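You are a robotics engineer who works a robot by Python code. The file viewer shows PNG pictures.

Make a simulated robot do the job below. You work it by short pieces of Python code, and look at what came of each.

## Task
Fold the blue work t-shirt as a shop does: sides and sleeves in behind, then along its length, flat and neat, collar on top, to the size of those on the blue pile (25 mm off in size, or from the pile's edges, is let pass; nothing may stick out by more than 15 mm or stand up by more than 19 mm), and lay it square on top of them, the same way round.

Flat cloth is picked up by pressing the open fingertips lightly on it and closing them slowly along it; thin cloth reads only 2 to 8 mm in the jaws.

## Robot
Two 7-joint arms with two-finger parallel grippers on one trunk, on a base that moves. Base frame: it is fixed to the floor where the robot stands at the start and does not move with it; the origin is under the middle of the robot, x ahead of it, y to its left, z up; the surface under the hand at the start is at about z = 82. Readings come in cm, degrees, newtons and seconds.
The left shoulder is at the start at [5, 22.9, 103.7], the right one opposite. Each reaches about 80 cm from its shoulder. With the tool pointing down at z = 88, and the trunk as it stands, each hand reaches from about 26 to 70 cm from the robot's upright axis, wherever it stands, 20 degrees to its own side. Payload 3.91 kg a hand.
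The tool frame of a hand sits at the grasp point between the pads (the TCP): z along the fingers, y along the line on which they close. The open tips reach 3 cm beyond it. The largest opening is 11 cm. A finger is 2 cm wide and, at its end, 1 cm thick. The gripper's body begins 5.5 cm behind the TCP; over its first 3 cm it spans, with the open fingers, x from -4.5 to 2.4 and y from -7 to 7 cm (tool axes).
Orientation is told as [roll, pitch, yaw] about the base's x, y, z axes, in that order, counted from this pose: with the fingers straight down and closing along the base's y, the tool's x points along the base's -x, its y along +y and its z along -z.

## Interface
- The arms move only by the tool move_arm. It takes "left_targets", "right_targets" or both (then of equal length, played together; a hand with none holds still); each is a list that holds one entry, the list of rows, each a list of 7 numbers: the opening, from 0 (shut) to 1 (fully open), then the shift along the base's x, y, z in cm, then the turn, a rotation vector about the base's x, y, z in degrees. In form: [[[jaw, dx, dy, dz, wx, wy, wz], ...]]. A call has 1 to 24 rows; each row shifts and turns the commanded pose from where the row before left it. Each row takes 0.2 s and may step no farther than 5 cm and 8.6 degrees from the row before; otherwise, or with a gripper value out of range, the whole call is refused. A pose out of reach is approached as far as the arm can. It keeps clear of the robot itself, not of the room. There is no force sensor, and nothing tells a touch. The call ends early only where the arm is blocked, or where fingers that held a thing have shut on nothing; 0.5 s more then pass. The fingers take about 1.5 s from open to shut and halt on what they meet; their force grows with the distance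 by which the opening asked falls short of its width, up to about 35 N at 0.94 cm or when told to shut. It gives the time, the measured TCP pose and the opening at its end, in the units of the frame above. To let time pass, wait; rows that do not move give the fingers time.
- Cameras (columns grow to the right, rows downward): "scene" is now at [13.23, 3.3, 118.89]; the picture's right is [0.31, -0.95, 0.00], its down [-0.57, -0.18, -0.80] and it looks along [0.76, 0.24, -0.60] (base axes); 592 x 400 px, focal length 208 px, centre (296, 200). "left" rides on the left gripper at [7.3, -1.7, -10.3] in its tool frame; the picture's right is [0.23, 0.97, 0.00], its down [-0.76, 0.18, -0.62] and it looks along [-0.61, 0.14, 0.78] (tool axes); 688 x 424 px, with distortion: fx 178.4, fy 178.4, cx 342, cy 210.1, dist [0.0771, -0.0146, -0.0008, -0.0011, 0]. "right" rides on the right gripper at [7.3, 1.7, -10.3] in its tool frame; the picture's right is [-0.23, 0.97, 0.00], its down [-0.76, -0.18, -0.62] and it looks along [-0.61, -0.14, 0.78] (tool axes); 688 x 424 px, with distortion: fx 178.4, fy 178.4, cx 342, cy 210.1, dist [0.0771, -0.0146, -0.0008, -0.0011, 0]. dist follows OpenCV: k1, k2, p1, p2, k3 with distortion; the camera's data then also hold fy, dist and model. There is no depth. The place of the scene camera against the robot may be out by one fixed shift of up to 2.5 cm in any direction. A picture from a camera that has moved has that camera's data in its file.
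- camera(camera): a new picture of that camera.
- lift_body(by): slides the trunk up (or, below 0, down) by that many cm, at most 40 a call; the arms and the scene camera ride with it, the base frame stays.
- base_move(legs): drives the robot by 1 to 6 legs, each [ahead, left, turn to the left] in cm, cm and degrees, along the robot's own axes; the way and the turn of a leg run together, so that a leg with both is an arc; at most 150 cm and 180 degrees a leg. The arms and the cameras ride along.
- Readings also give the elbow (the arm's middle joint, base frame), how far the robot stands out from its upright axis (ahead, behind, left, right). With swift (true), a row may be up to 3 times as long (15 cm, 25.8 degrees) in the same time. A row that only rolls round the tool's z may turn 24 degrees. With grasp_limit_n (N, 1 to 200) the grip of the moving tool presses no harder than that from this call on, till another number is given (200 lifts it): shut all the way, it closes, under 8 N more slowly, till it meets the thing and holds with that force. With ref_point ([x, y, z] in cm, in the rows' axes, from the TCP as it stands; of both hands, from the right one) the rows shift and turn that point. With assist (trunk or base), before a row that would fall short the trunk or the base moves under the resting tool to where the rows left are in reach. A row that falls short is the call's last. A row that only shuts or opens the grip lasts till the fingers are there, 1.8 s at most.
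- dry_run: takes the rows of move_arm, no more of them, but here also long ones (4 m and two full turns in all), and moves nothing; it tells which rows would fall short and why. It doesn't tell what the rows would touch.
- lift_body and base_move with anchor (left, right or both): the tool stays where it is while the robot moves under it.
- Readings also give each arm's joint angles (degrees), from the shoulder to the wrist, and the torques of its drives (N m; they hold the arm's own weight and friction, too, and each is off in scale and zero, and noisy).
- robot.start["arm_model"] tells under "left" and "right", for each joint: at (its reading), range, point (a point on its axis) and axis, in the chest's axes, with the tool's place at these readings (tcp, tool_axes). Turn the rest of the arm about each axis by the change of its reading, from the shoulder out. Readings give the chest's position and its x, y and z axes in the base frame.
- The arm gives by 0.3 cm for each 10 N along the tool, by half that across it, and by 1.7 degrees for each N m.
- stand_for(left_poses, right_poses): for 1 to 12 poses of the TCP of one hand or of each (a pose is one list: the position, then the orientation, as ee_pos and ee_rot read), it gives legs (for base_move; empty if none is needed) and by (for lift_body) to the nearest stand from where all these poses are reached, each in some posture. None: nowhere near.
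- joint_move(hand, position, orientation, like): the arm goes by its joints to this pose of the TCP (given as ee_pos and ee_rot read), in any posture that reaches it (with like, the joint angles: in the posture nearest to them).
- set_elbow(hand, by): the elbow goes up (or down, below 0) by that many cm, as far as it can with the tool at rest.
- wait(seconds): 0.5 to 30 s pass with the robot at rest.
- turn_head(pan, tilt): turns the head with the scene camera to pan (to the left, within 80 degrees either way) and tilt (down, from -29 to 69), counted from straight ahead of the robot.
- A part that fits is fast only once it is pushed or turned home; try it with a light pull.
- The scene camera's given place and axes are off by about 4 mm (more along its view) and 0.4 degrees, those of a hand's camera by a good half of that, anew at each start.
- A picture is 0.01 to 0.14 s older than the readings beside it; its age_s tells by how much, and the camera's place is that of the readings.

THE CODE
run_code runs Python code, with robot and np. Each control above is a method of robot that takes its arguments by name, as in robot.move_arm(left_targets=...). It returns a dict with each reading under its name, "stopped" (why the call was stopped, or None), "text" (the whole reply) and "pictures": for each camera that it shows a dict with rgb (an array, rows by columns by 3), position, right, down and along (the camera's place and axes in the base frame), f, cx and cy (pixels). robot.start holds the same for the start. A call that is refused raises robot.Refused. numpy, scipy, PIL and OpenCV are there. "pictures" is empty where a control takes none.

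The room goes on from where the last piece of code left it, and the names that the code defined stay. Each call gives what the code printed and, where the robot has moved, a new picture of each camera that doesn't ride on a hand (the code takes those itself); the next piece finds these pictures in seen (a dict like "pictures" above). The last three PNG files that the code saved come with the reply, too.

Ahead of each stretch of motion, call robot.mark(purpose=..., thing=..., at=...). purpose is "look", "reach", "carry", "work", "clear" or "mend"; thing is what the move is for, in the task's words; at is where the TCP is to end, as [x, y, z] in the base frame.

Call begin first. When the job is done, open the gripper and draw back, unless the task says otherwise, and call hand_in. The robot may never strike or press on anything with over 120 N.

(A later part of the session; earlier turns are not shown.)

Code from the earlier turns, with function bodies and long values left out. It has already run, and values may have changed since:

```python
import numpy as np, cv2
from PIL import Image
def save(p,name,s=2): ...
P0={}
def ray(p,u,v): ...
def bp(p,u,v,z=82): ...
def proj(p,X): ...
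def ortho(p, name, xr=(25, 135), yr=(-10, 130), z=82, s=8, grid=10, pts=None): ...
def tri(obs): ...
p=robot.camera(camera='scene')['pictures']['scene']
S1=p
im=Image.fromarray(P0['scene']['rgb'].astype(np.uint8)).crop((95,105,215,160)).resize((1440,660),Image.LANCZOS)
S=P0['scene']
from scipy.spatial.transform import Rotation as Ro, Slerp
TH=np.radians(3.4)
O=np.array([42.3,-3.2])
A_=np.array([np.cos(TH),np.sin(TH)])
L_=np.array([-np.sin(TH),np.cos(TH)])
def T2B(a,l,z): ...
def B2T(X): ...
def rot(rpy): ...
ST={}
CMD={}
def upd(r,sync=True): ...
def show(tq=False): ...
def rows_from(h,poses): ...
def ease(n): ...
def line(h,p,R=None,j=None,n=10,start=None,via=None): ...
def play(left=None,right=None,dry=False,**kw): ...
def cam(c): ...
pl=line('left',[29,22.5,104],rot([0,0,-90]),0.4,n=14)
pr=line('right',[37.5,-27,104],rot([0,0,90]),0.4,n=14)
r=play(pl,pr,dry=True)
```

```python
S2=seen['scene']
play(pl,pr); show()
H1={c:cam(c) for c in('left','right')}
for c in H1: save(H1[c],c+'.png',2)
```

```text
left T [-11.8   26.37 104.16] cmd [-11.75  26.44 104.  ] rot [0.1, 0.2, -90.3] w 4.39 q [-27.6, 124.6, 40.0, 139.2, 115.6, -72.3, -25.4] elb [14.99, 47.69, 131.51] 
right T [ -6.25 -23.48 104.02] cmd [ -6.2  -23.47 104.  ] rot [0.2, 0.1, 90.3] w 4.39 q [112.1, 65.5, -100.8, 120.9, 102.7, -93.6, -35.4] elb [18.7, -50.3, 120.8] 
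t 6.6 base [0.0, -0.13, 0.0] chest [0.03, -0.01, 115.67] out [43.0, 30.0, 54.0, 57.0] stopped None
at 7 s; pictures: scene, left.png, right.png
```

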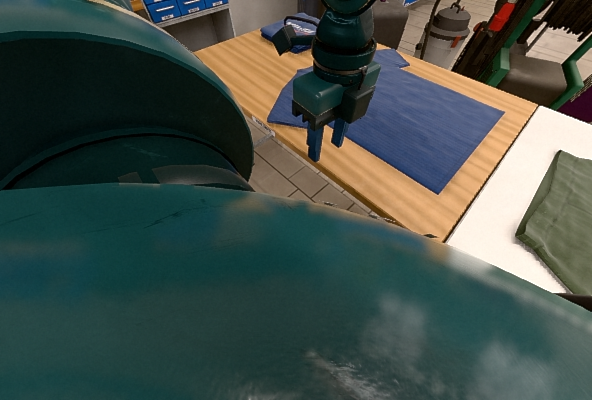

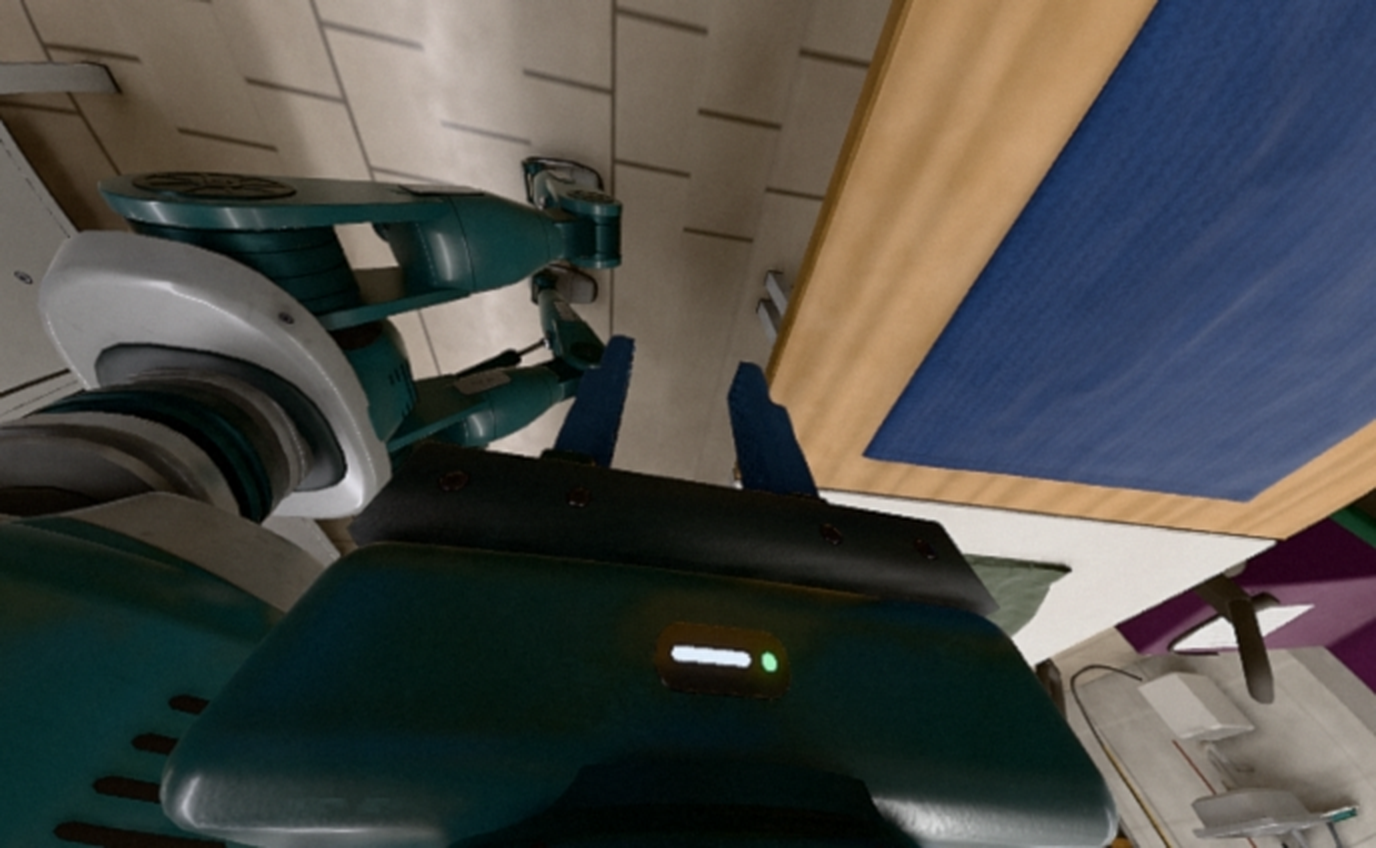

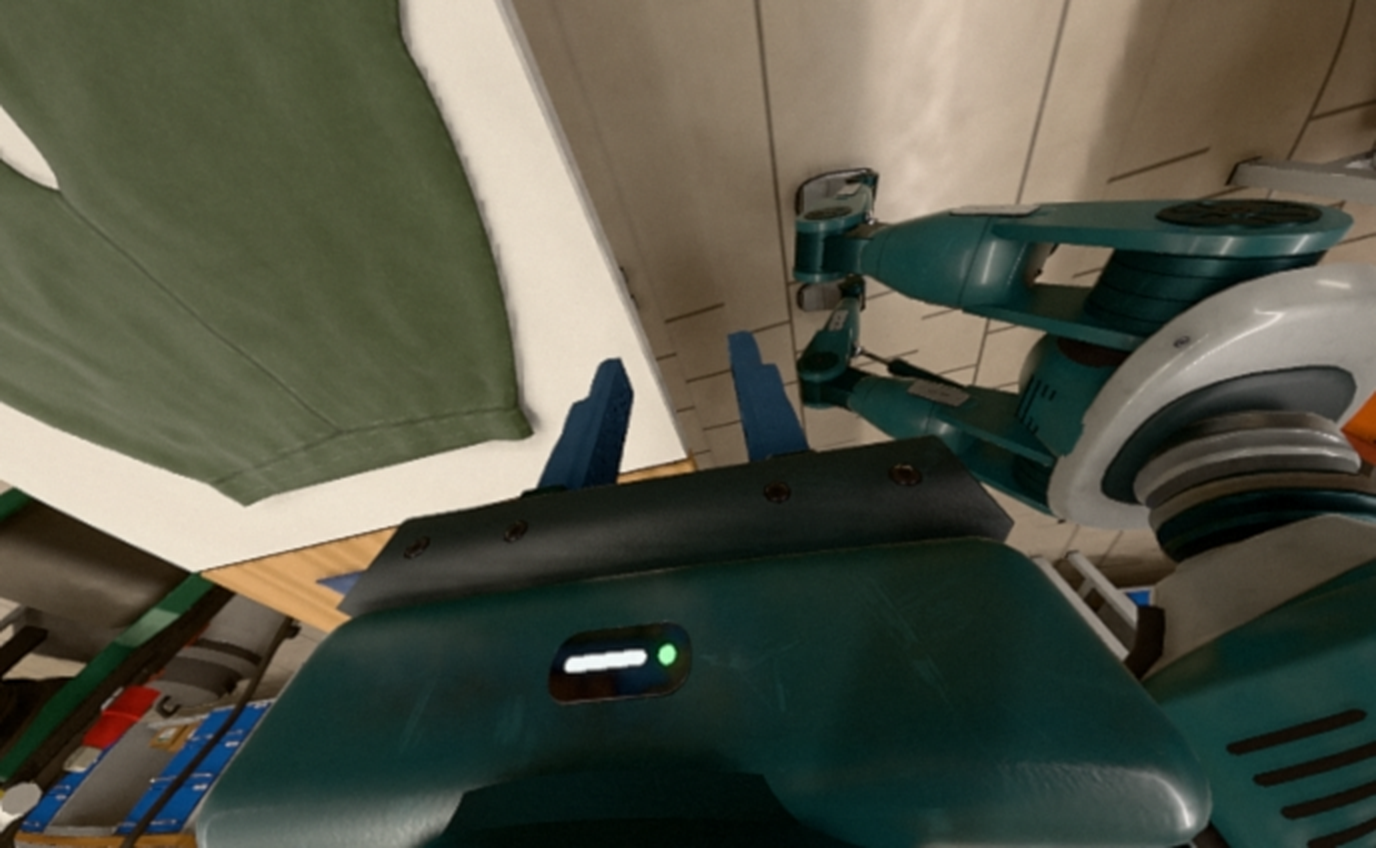

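```python
Lc,Rc=H1['left'],H1['right']
def aty(p,u,v,y):
    d=ray(p,u,v);o=p['position'];return (o+d*(y-o[1])/d[1]).round(1)
print('pelvis',tri([(Lc,194,235),(Rc,524,245)]))
print('Lknee',tri([(Lc,310,115),(Rc,400,192)]),aty(Lc,310,115,12),aty(Lc,310,115,16))
print('Rknee',aty(Rc,397,125,-12),aty(Rc,397,125,-16))
print('Lfoot',bp(Lc,299,90,2),bp(Lc,262,85,2))
print('thigh',aty(Lc,215,148,8),aty(Lc,200,175,0),aty(Lc,207,190,0))
print('behind',bp(Lc,60,45,0),bp(Rc,616,90,0))
ortho(Lc,'floor.png',xr=(-150,100),yr=(-150,150),z=0,s=3,grid=20)
ortho(S2,'o_scene.png',xr=(60,125),yr=(75,130),z=86,s=14,grid=5)
```

```text
pelvis (array([ 7.50287862,  0.46336748, 90.59989569]), [0.6, 0.6])
Lknee (array([19.92685529, 14.52102035, 45.60970162]), [0.01, 0.01]) [18.7 12.  34.2] [20.6 16.  52.3]
Rknee [ 19.  -12.   38.8] [ 22.  -16.   52.3]
Lfoot [ 8.66977336 14.73170896  2.        ] [-9.32628626 12.30332409  2.        ]
thigh [ 2.   8.  71.3] [-2.6  0.  71.7] [ 1.8  0.  77.2]
behind [-9.44931903e+01  5.07813082e+00 -1.42108547e-14] [-9.59311813e+01  1.01519365e+01  1.42108547e-14]
at 7 s; pictures: floor.png, o_scene.png
```

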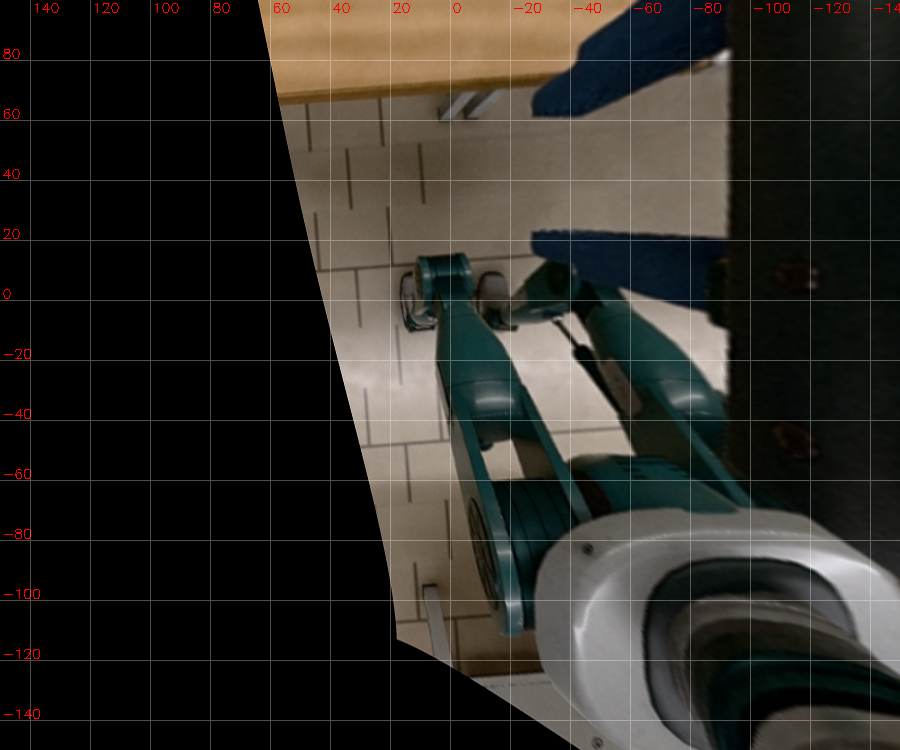

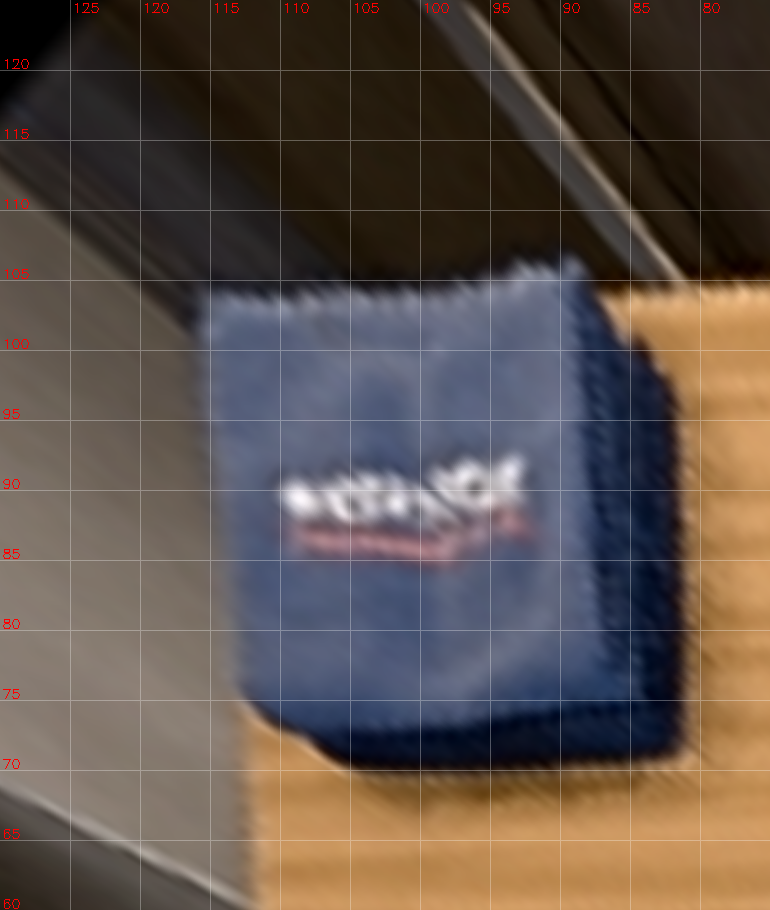

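```python
def leg_to(xy,hd):
    x,y,h=ST['robot x, y, heading']; d=np.asarray(xy[:2])-[x,y]; dh=(hd-h+180)%360-180
    m=np.radians(h+dh/2); c,s=np.cos(m),np.sin(m); k=1 if abs(dh)<1e-3 else np.radians(dh)/2/np.sin(np.radians(dh)/2)
    return [float(k*(c*d[0]+s*d[1])),float(k*(-s*d[0]+c*d[1])),float(dh)]
robot.mark(purpose="reach",thing="near side of the blue work t-shirt",at=[46,54,104])
lg=leg_to(T2B(-22,34,0),3.4); print(lg)
upd(robot.base_move(legs=[lg])); show()
upd(robot.turn_head(pan=15,tilt=42))
H2={c:cam(c) for c in('scene','left','right')}
save(H2['scene'],'scene.png',3); save(H2['left'],'left.png'); save(H2['right'],'right.png')
```

```text
[19.194153612320275, 29.01310371173454, 3.4000000000000057]
left T [  6.38  56.13 104.1 ] cmd [  6.38  56.13 104.1 ] rot [0.1, 0.1, -86.7] w 4.39 q [-27.6, 124.4, 39.9, 139.2, 115.6, -72.3, -25.4] elb [29.9, 77.61, 131.43] 
right T [ 14.97   6.72 104.07] cmd [ 14.97   6.72 104.07] rot [0.3, 0.1, 93.6] w 4.39 q [112.1, 65.4, -100.8, 120.9, 102.7, -93.7, -35.2] elb [39.6, -20.01, 120.79] 
t 9.8 base [17.88, 29.02, 3.5] chest [17.83, 29.03, 115.65] out [43.0, 30.0, 55.0, 57.0] stopped None
at 11 s; pictures: scene, scene.png, left.png, right.png
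```

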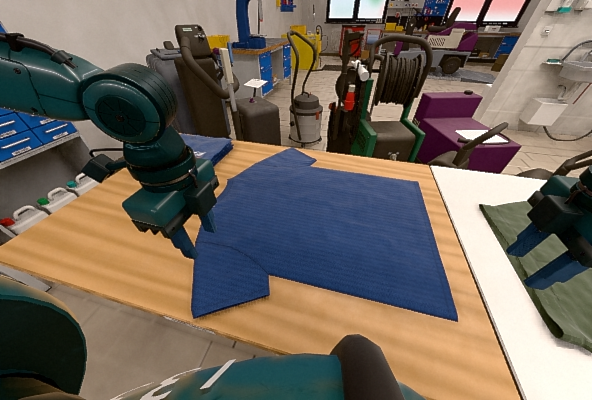

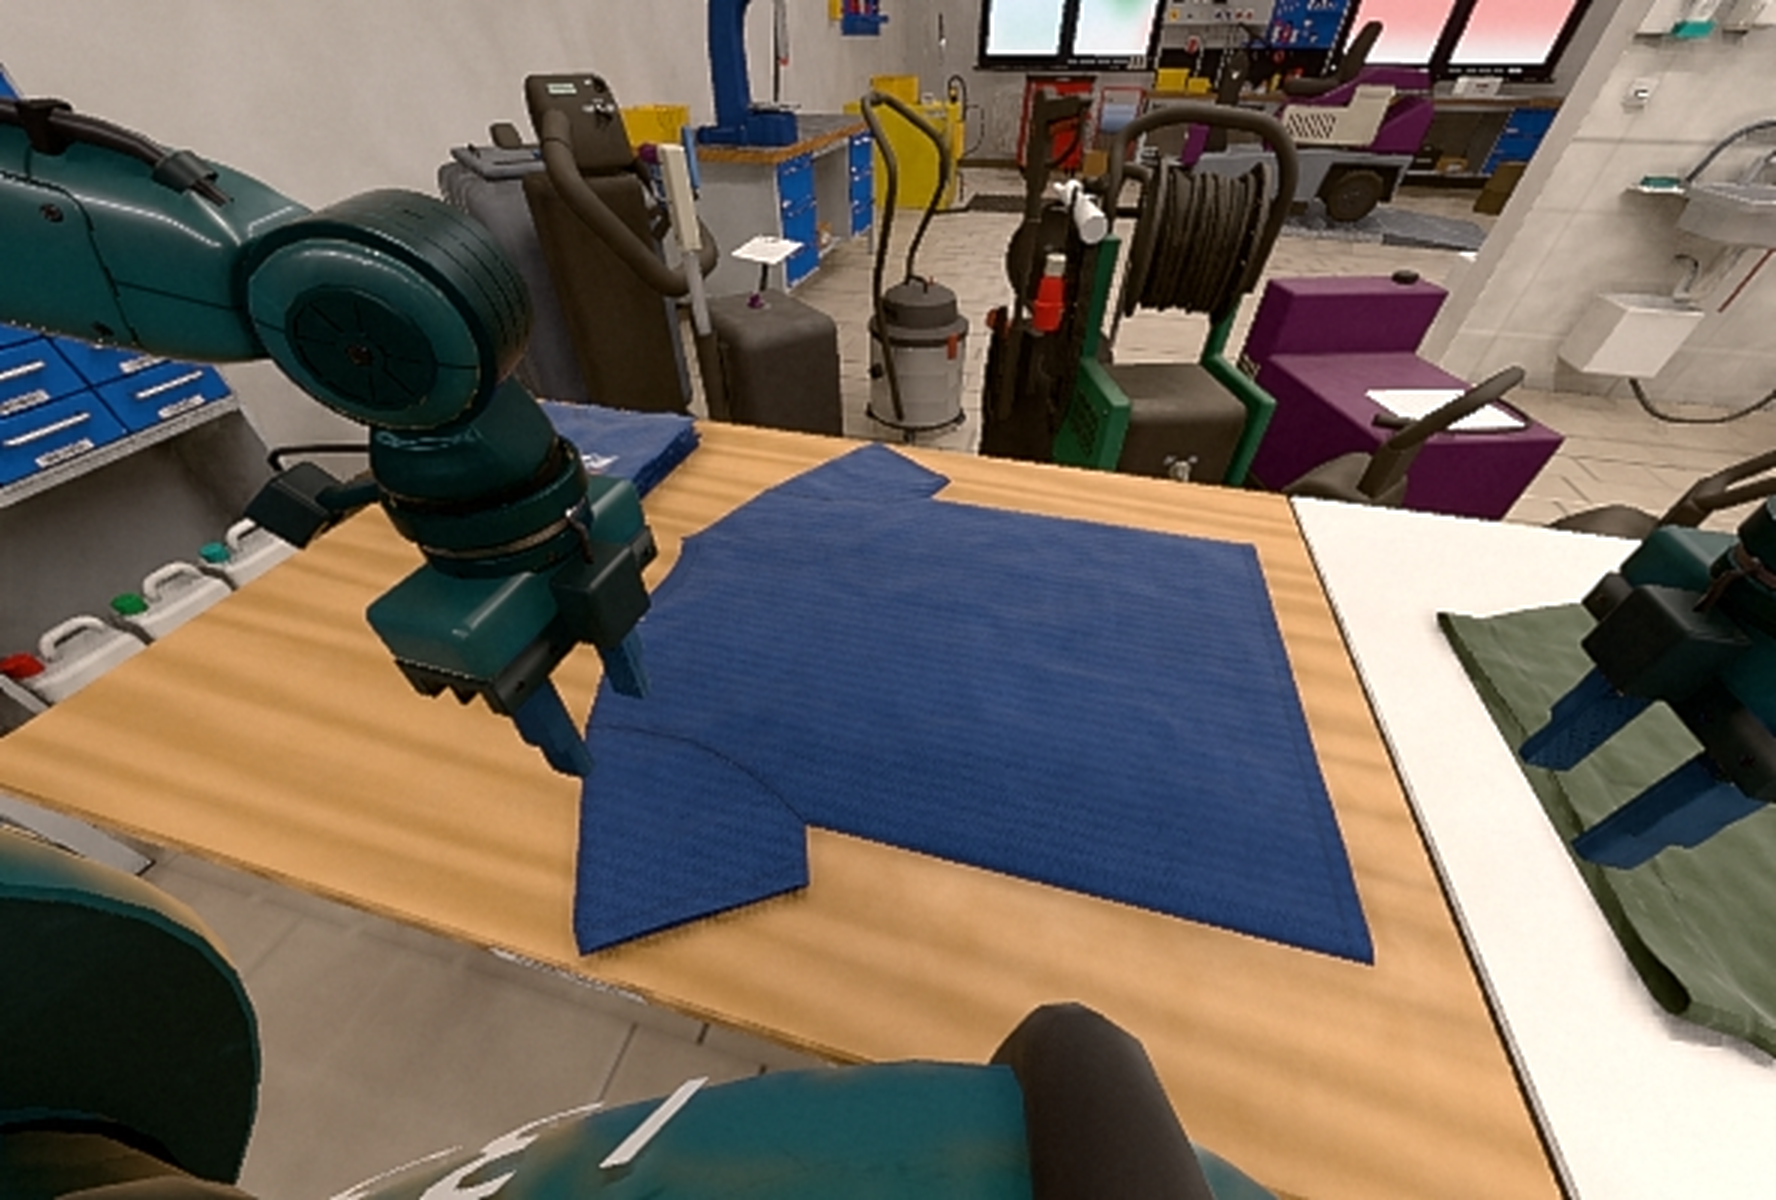

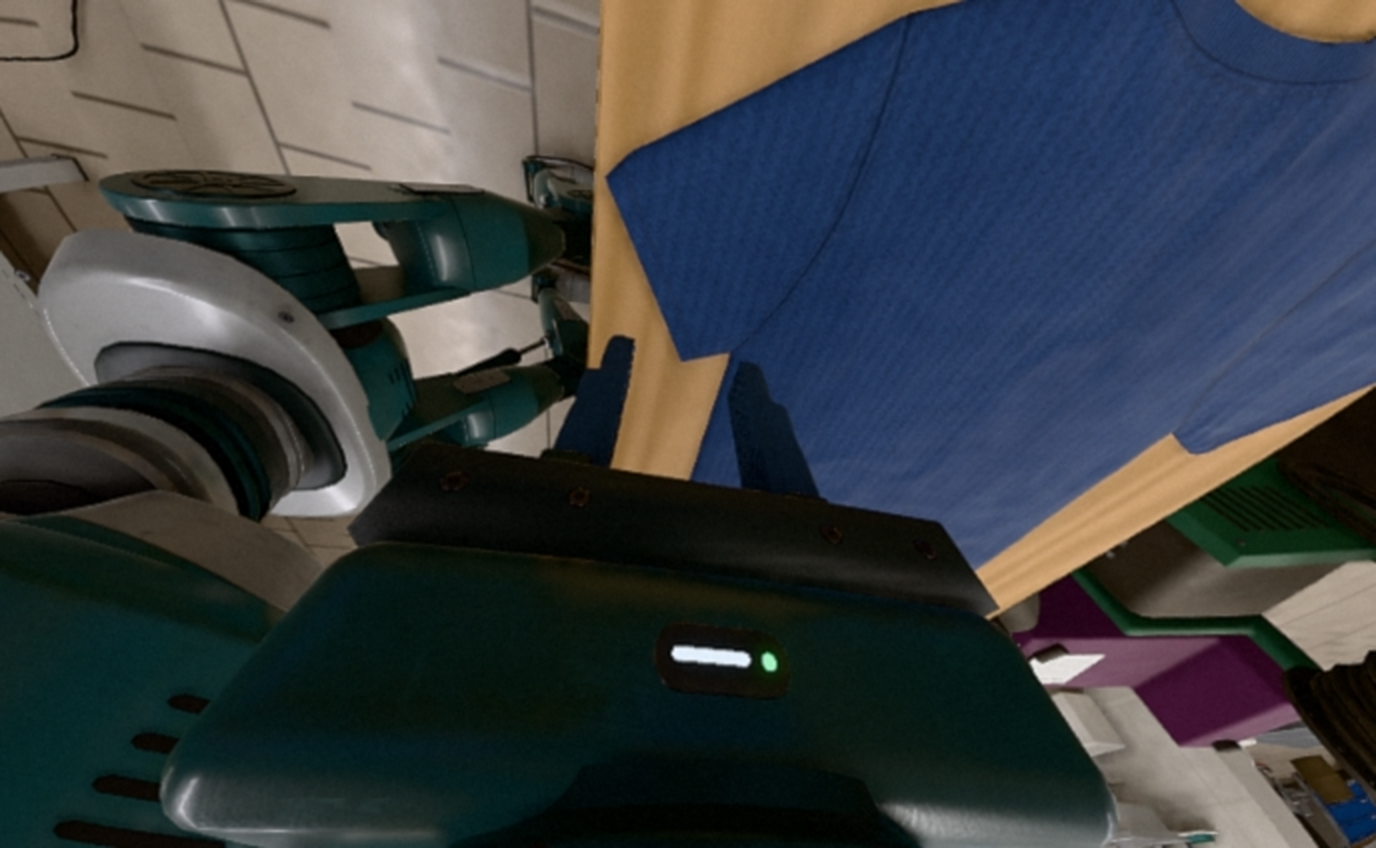

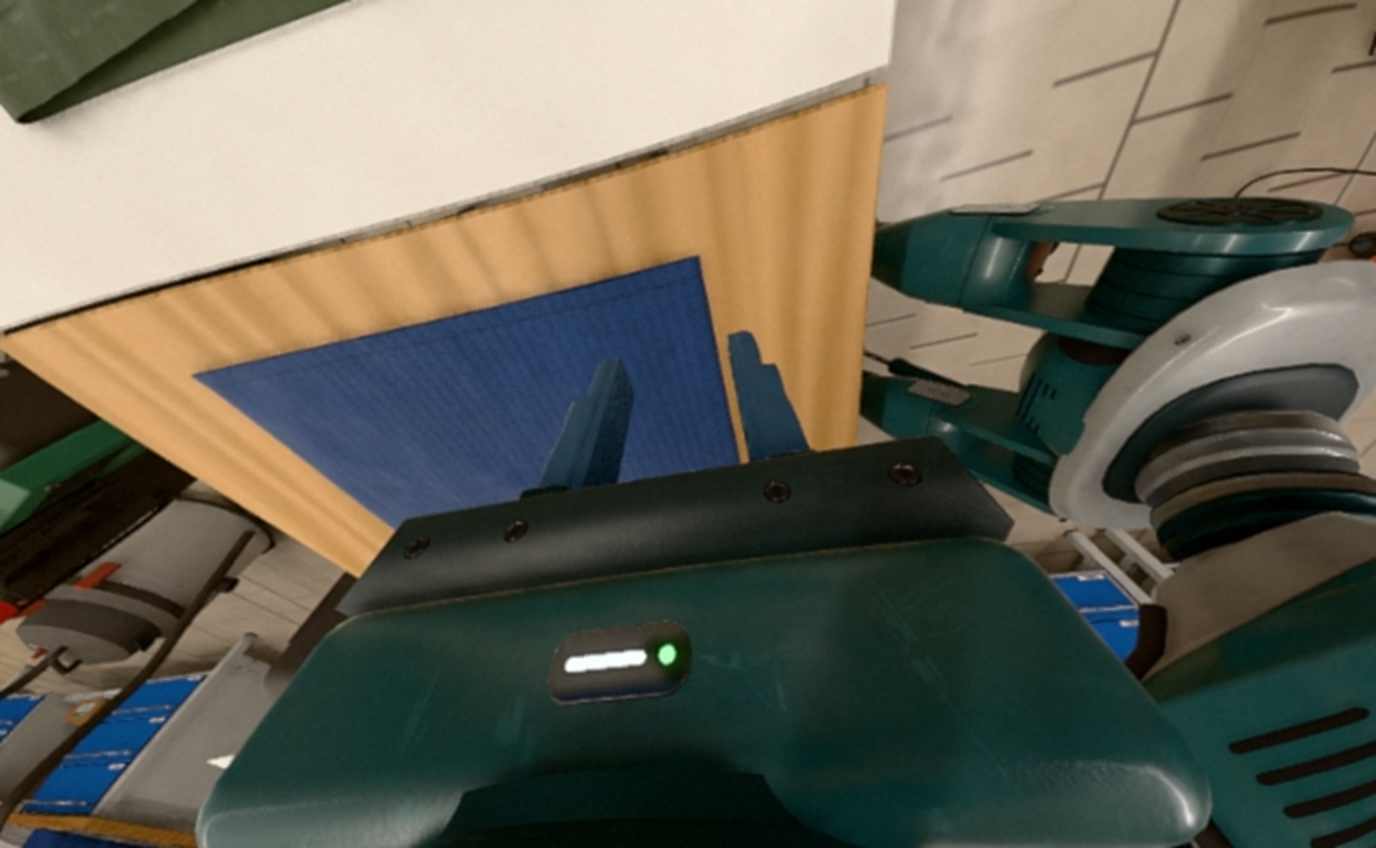

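```python
from scipy.optimize import least_squares
V={'s0':(P0['scene'],'scene',0),'l0':(P0['left'],'left',0),'r0':(P0['right'],'right',0),'s1':(S1,'scene',0),'s2':(S2,'scene',0),'l1':(H1['left'],'left',0),
   's3':(H2['scene'],'scene',3.5),'l2':(H2['left'],'left',3.5),'r2':(H2['right'],'right',3.5)}
OB={'hemN':dict(l0=(129,151.5),r0=(361,177),s0=(337,217),s1=(471.5,163),l1=(431.5,228),s3=(457.5,321),r2=(349,128)),
'hemF':dict(s0=(346.5,146),s1=(539,76.3),l1=(624,250),s3=(418,181.5),r2=(96,187.5)),
'tFR':dict(l0=(24.5,46.5),r0=(311,124),r2=(442,41.5),s1=(476.5,228),s0=(364,269)),
'tBR':dict(s0=(362,137.5),s1=(575.5,69.5),l1=(639,269.5),s3=(429.5,165),r2=(1,166)),
'tipN':dict(l0=(415,129.5),s0=(128,217),s1=(262.5,86),s3=(193.5,318),l2=(303.5,88.5)),
'inN':dict(l0=(336.5,162.5),r0=(578.5,90),s3=(269,295),l2=(341,180),s1=(317,93.5)),
'pitN':dict(l0=(342,182),r0=(579,114.5),s3=(269,275),l2=(365,176),s1=(323.5,85.5),s0=(197.5,196)),
'pitF':dict(l2=(586,217),s3=(310.5,166.5),s0=(260,138)),
'neckF':dict(s0=(184.5,146),s1=(324,24.7),s3=(227.5,179.5),r0=(660,211)),
}
def corr(p,kind,hd,C):
    c=C[kind]; q=dict(p); M=np.stack([p['right'],p['down'],p['along']],1)
    M2=M@Ro.from_rotvec(c[3:6],degrees=True).as_matrix()
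    q['right'],q['down'],q['along']=M2.T
    q['position']=p['position']+(rot([0,0,hd]).apply(c[:3]) if kind=='scene' else M@c[:3])
    return q
names=list(OB)
def unpack(x): return {'scene':x[:6],'left':x[6:12],'right':x[12:18]},x[18:].reshape(-1,3)
def res(x):
    C,X=unpack(x); o=[]
    for n,Xn in zip(names,X):
        for k,(u,v) in OB[n].items():
            a,b=proj(corr(*V[k],C),Xn); o+=[(a-u)/0.8,(b-v)/0.8]
    o+=list(C['scene'][:3]/1.5)+list(C['scene'][3:]/0.4)
    for h in('left','right'): o+=list(C[h][:3]/0.3)+list(C[h][3:]/0.3)
    return np.array(o,float)
x0=np.r_[np.zeros(18),np.concatenate([tri([(V[k][0],*uv) for k,uv in OB[n].items()])[0] for n in names])]
f=least_squares(res,x0,loss='soft_l1'); CAL,X=unpack(f.x)
print({k:v.round(2) for k,v in CAL.items()}, np.sqrt(np.mean(f.fun**2)))
for n,Xn in zip(names,X): print(n,Xn.round(2),B2T(Xn).round(2))
def cam(c):
    return corr(robot.camera(camera=c)['pictures'][c],c,ST['robot x, y, heading'][2],CAL)
def ot(p,name,ar=(-5,85),lr=(-5,125),z=82.3,s=9,grid=10,pts=None,gain=1.0):
    As=np.arange(ar[1],ar[0],-1/s); Ls=np.arange(lr[1],lr[0],-1/s)
    Aa,Ll=np.meshgrid(As,Ls,indexing='ij')
    XY=O+Aa[...,None]*A_+Ll[...,None]*L_
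    u,v=proj(p,np.concatenate([XY,np.full_like(Aa,z)[...,None]],-1))
    im=cv2.remap(p['rgb'].astype(np.uint8),(u-.5).astype(np.float32),(v-.5).astype(np.float32),cv2.INTER_CUBIC)
    im=np.clip(im*float(gain),0,255).astype(np.uint8)
    if grid:
        ov=im.copy()
        for x in np.arange(np.ceil(ar[0]/grid)*grid,ar[1],grid):
            r=int(round((ar[1]-x)*s)); cv2.line(ov,(0,r),(im.shape[1],r),(255,255,255),1)
            for I in(im,ov): cv2.putText(I,'%g'%x,(2,r-2),0,0.45,(255,0,0),1)
        for y in np.arange(np.ceil(lr[0]/grid)*grid,lr[1],grid):
            c=int(round((lr[1]-y)*s)); cv2.line(ov,(c,0),(c,im.shape[0]),(255,255,255),1)
            for I in(im,ov): cv2.putText(I,'%g'%y,(c+2,12),0,0.45,(255,0,0),1)
        im=cv2.addWeighted(im,0.75,ov,0.25,0)
    if pts is not None:
        for q in pts: cv2.circle(im,(int(round((lr[1]-q[1])*s)),int(round((ar[1]-q[0])*s))),3,(255,0,0),1)
    if name: Image.fromarray(im).save(name)
    return im
VC={k:corr(*V[k],CAL) for k in V}
ot(VC['s3'],'a.png'); ot(VC['s2'],'b.png'); ot(VC['l2'],'c.png')
```

```text
{'scene': array([-0.2 , -0.39, -0.44,  0.21,  0.39, -0.11]), 'left': array([ 0.07, -0.3 , -0.  ,  0.12,  0.02,  0.32]), 'right': array([ 0.81,  0.01, -0.2 ,  0.13, -0.65, -0.16])} 0.7284539109214012
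hemN [55.44  5.02 82.49] [13.6   7.42 82.49]
hemF [104.89   8.17  82.65] [63.16  7.64 82.65]
tFR [42.06 -2.72 81.77] [-0.21  0.49 81.77]
tBR [118.4    2.35  82.41] [76.3   1.03 82.41]
tipN [38.85 56.57 82.43] [ 0.1  59.87 82.43]
inN [48.08 43.92 82.36] [ 8.57 46.69 82.36]
pitN [52.45 46.01 82.31] [13.05 48.52 82.31]
pitF [102.51  49.32  82.31] [63.22 48.85 82.31]
neckF [82.77 76.71 82.49] [45.13 77.37 82.49]
at 11 s; pictures: a.png, b.png, c.png
```

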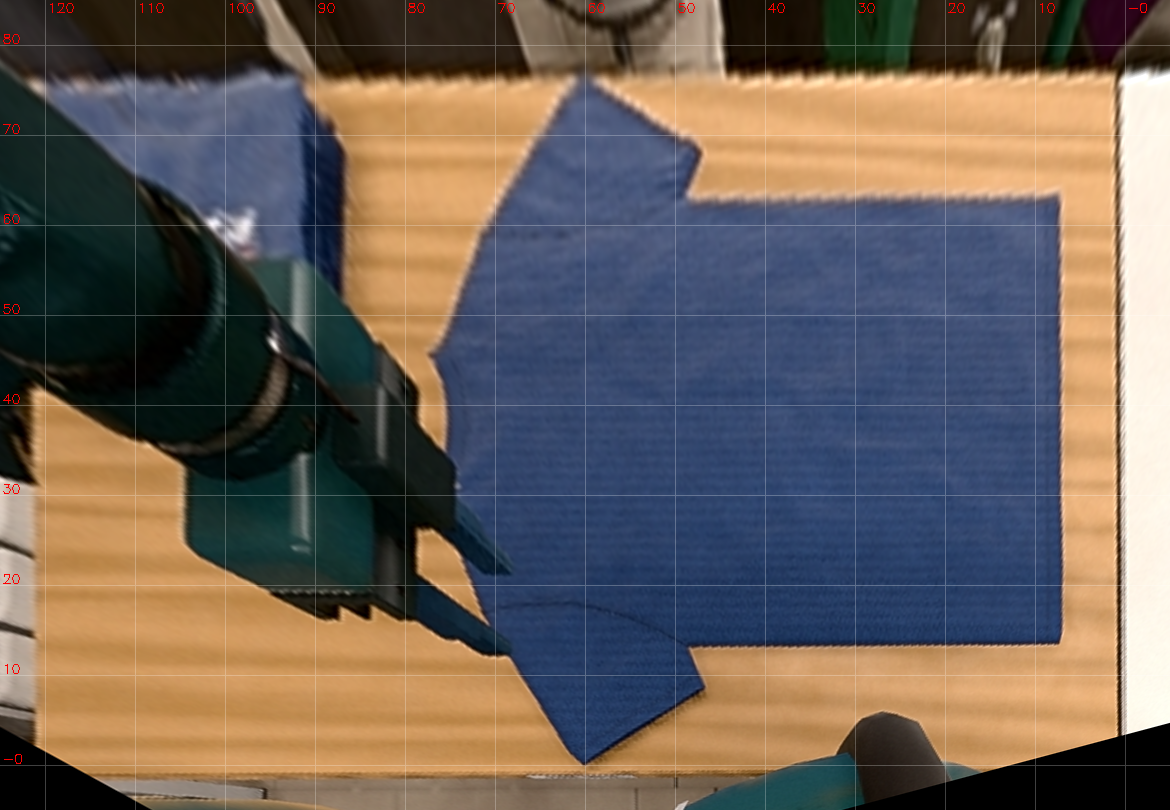

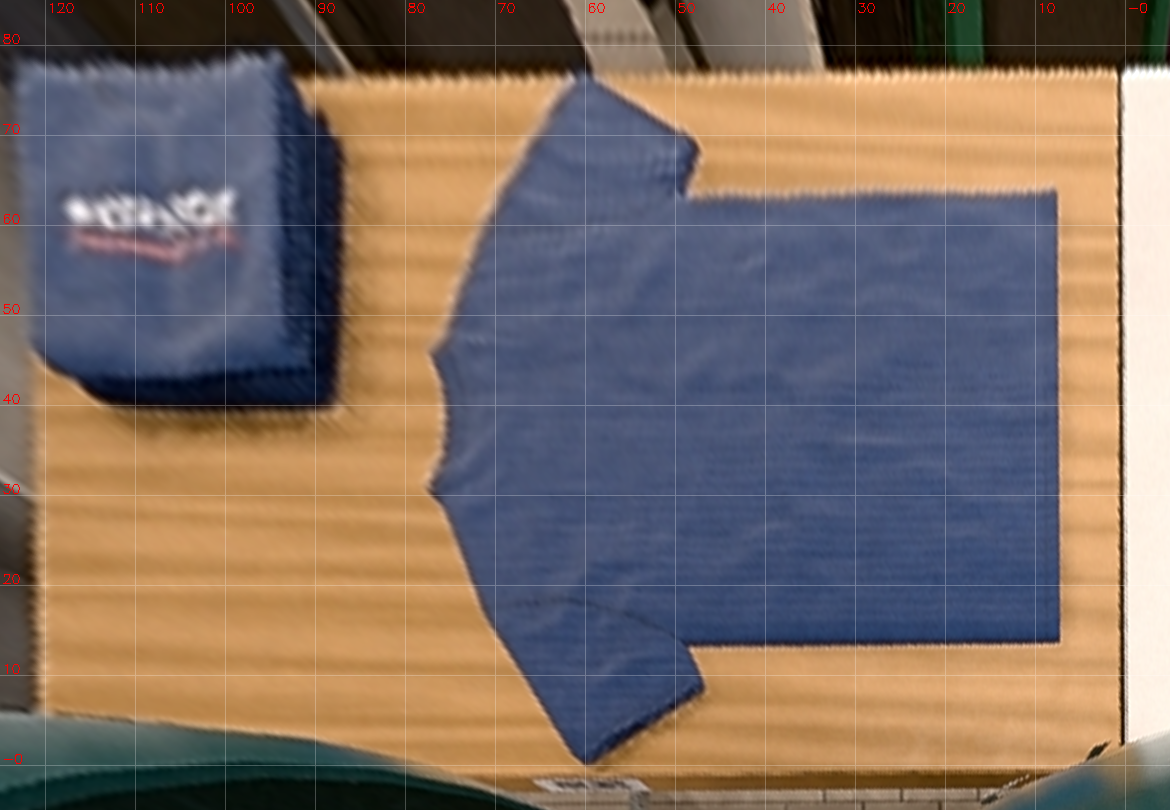

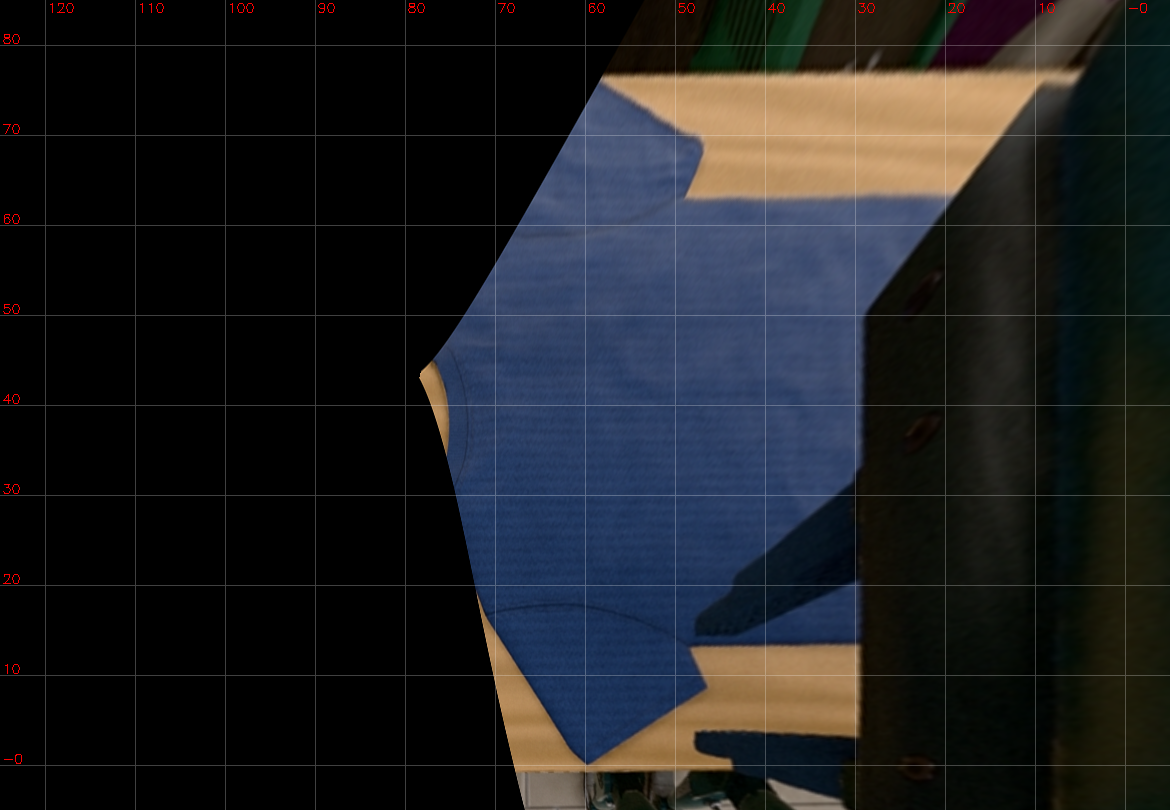

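```python
def RT(yaw,tilt=0,roll=0):  # yaw in table frame; tilt>0: fingers point toward +a; roll>0: fingers point toward +l
    return rot([0,0,3.4])*rot([roll,-tilt,0])*rot([0,0,yaw])
robot.mark(purpose="reach",thing="near sleeve tip and hem corner of the blue work t-shirt",at=list(T2B(4.1,59.7,85.3)))
pl=line('left',T2B(4.1,59.7,86.8),RT(-90),0.4,n=9); pr=line('right',T2B(16.6,10.4,86.8),RT(135),0.4,n=9)
r=play(pl,pr,dry=True)
if 'every row' in r['text']:
    play(pl,pr); show(True)
    H={c:cam(c) for c in('left','right')}
    def crop(p,name,box=(220,80,460,260),s=5):
        im=Image.fromarray(p['rgb'].astype(np.uint8)).crop(box); im=im.resize((im.width*s,im.height*s),Image.LANCZOS); im.save(name)
    crop(H['left'],'left.png'); crop(H['right'],'right.png')
```

```text
every row is in reach
left T [ 4.07 59.68 86.77] cmd [ 4.1 59.7 86.8] rot [0.2, 0.2, -86.5] w 4.39 q [-54.3, 122.3, 21.9, 141.5, 71.4, -53.4, -11.2] elb [34.91, 78.91, 124.21] [7.4, 3.63, 4.12, 1.08, -0.03, -0.08, -0.1]
right T [16.58 10.4  86.73] cmd [16.6 10.4 86.8] rot [0.2, 0.1, 138.5] w 4.39 q [91.0, 55.8, -110.8, 116.6, 81.3, -72.1, -72.9] elb [44.7, -16.92, 115.27] [15.83, 0.2, 6.23, 0.7, 0.05, 0.03, 0.01]
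t 13.6 base [17.89, 29.05, 3.5] chest [17.85, 29.07, 115.69] out [45.0, 30.0, 56.0, 54.0] stopped None
at 14 s; pictures: scene, left.png, right.png
```

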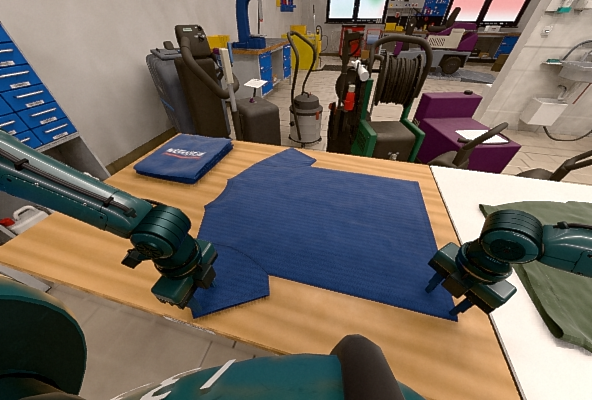

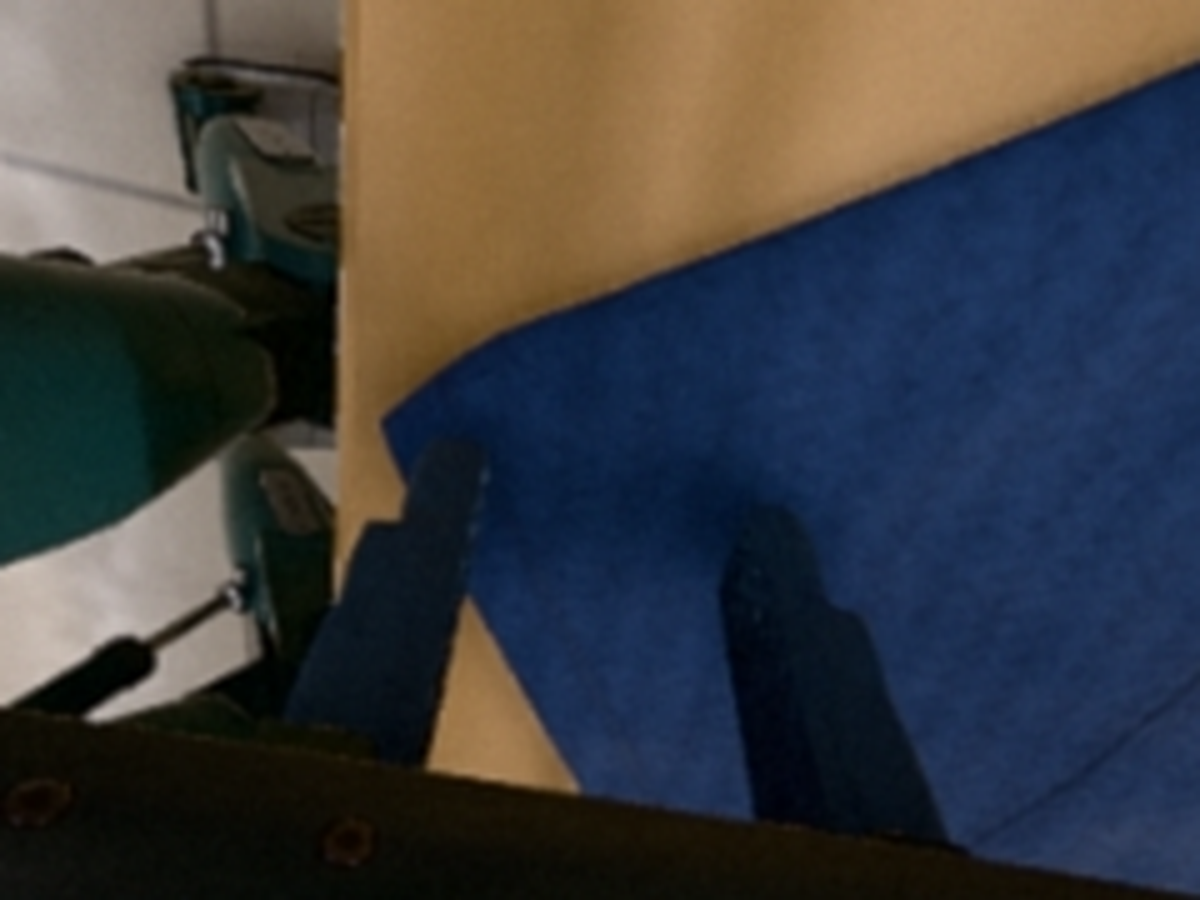

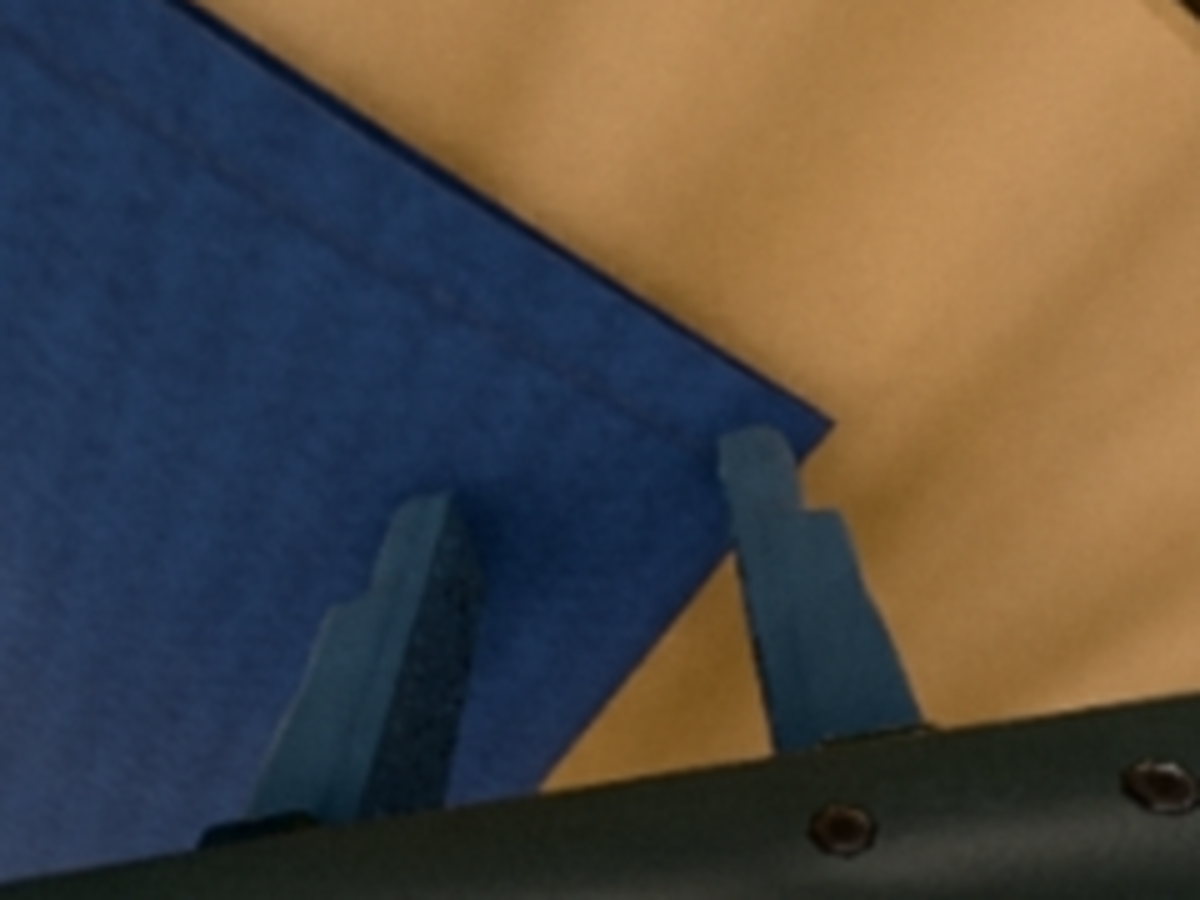

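```python
S4=corr(seen['scene'],'scene',3.5,CAL)
ot(S4,'a.png',ar=(30,80),lr=(78,125),z=82,s=16,grid=5,gain=1.5); ot(S4,'b.png',ar=(30,80),lr=(78,125),z=85.7,s=16,grid=5,gain=1.5)
AM=robot.start['arm_model']
def jac(h):
    m=AM[h]; dq=np.radians(np.array(ST[h+'_joint angles'])-m['at']); R=np.eye(3); t=np.zeros(3); Ps=[];Ax=[]
    for i in range(7):
        p=R@m['point'][i]+t; a=R@m['axis'][i]; Ps.append(p);Ax.append(a)
        Q=Ro.from_rotvec(a*dq[i]).as_matrix(); R=Q@R; t=Q@(t-p)+p
    tcp=R@m['tcp']+t
    return np.array([np.cross(a,(tcp-p)/100) for p,a in zip(Ps,Ax)])
def tq(n=6):
    return {h:np.array(ST[h+'_joint torques']) for h in('left','right')}
def force(t0):
    t1=tq(); return {h:np.linalg.lstsq(jac(h),-(t1[h]-t0[h]),rcond=None)[0].round(1) for h in t1}
print('tip in left cam',B2T(bp(H['left'],220+383/5,80+422/5,82.4)),'corner in right cam',B2T(bp(H['right'],220+835/5,80+423/5,82.4)))
def mv(h,da=0,dl=0,dz=0,j=None):
    p,R,j0=CMD[h]; return (p+np.array([*(da*A_+dl*L_),dz]),R,j0 if j is None else j)
sv={h:list(CMD[h]) for h in CMD}
print(robot.dry_run(left_targets=[rows_from('left',[(T2B(25,59.7,100),RT(-90,5),0),(T2B(42.5,59.7,87),RT(-90,25),0),(T2B(47,59.7,92),RT(-90,30),0)])],right_targets=[rows_from('right',[(T2B(25,11,91),RT(90),0),(T2B(31,11.8,86),RT(45),0),(T2B(35,9,92),RT(45),0)])])['text'])
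robot.mark(purpose="reach",thing="near sleeve tip and hem corner of the blue work t-shirt",at=list(T2B(4.1,59.7,85.2)))
play([mv('left',dz=-0.5),mv('left',dz=-1.0)],[mv('right',dz=-0.5),mv('right',dz=-1.0)]); show(True); t0=tq()
for i in range(2):
    play([mv('left',dz=-0.3)],[mv('right',dz=-0.3)]); print([ (round(ST[h+'_ee_pos'][2],2),round(CMD[h][0][2],2)) for h in('left','right')],force(t0))
```

```text
tip in left cam [ 0.1691537  60.07447202 82.4       ] corner in right cam [13.32116814  7.08580096 82.4       ]
left hand would fall short: row 2, 3 (row 2: joint 1, 2 at its end (1 is at the shoulder); short by 8.1 cm and 8.0 degrees; another posture of the arm reaches the last pose; with assist the robot looks for a place from which the rows are in reach)
left T [ 4.11 59.67 85.78] cmd [ 4.1 59.7 85.8] rot [0.2, 0.3, -86.5] w 4.39 q [-55.7, 124.5, 20.7, 140.6, 69.4, -51.0, -9.1] elb [35.89, 78.31, 124.3] [6.96, 4.0, 3.45, 1.43, 0.02, -0.01, -0.13]
right T [16.61 10.37 85.77] cmd [16.6 10.4 85.8] rot [0.1, 0.0, 138.4] w 4.39 q [89.9, 55.3, -111.2, 115.9, 80.3, -71.1, -72.8] elb [44.82, -16.71, 114.89] [15.47, -0.25, 6.12, 0.56, 0.05, -0.01, 0.01]
t 14.4 base [17.89, 29.04, 3.5] chest [17.86, 29.06, 115.65] out [45.0, 30.0, 55.0, 54.0] stopped None
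[(85.52, np.float64(85.5)), (85.54, np.float64(85.5))] {'left': array([-1.5,  0.7,  2.8]), 'right': array([0.4, 0.3, 0.8])}
[(85.43, np.float64(85.2)), (85.49, np.float64(85.2))] {'left': array([-0.2,  0.9,  5.3]), 'right': array([-1.9, -1.6, 11.1])}
at 15 s; pictures: scene, a.png, b.png
```

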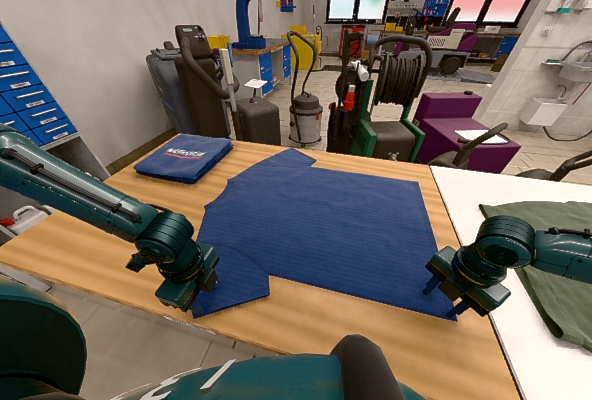

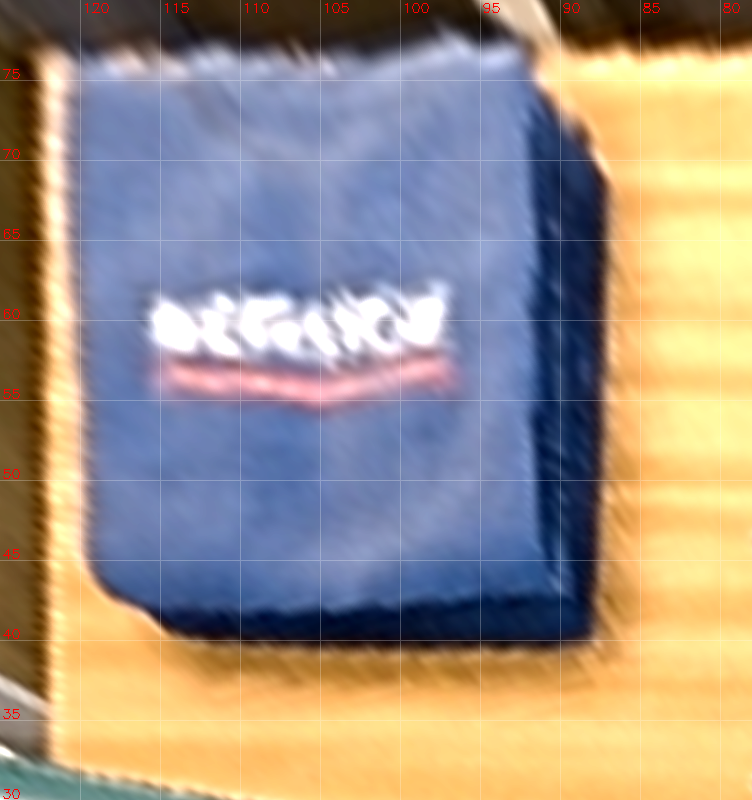

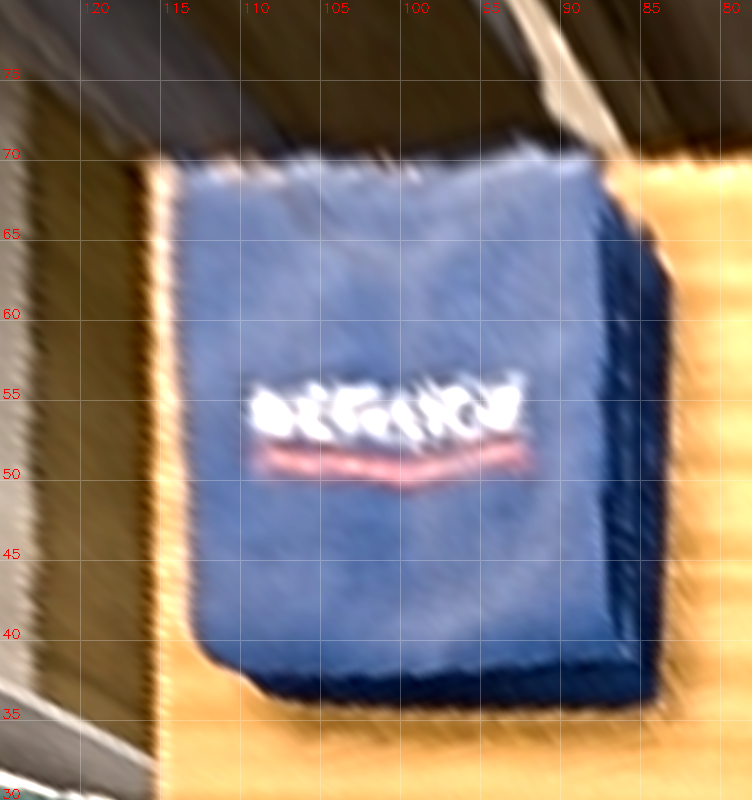

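```python
R0=np.diag([-1.,1,-1])
def fk(h,q):
    m=AM[h]; dq=np.radians(np.array(q)-m['at']); R=np.eye(3); t=np.zeros(3); Ps=[]
    for i in range(7):
        p=R@m['point'][i]+t; a=R@m['axis'][i]; Ps.append(p)
        Q=Ro.from_rotvec(a/np.linalg.norm(a)*dq[i]).as_matrix(); R=Q@R; t=Q@(t-p)+p
    return R@m['tcp']+t, R@np.array(m['tool_axes']).T, Ps
def ik(h,p,R,q0,chest=None,hd=None,w=0.002):
    chest=np.array(ST['chest position']) if chest is None else np.array(chest); hd=ST['robot x, y, heading'][2] if hd is None else hd
    B=rot([0,0,hd]); pc=B.inv().apply(p-chest); Rc=(B.inv()*R).as_matrix()@R0
    rg=np.array(AM[h]['range']); mid=rg.mean(1); q0=np.clip(q0,rg[:,0]+1,rg[:,1]-1)
    def e(q):
        t,M,_=fk(h,q); return np.r_[t-pc,Ro.from_matrix(M@Rc.T).as_rotvec(degrees=True)*0.5,w*(q-q0)]
    f=least_squares(e,q0,bounds=(rg[:,0],rg[:,1])); return f.x,np.linalg.norm(f.fun[:6]),B.apply(fk(h,f.x)[2][3])+chest
rng=np.random.default_rng(0)
for i in range(14):
    q0=np.array([90,60,rng.choice([-110,110]),130,rng.uniform(-120,120),rng.uniform(-90,90),rng.uniform(-120,120)])
    q,e,el=ik('left',T2B(4.1,59.7,93),RT(-90),q0)
    if e<0.3:
        q2,e2,el2=ik('left',T2B(43,59.7,87),RT(-90,25),q)
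        print(q.round(0),el.round(0),'->',q2.round(0),round(e2,2))
```

```text
at 15 s; pictures: none, as the robot has not moved
```

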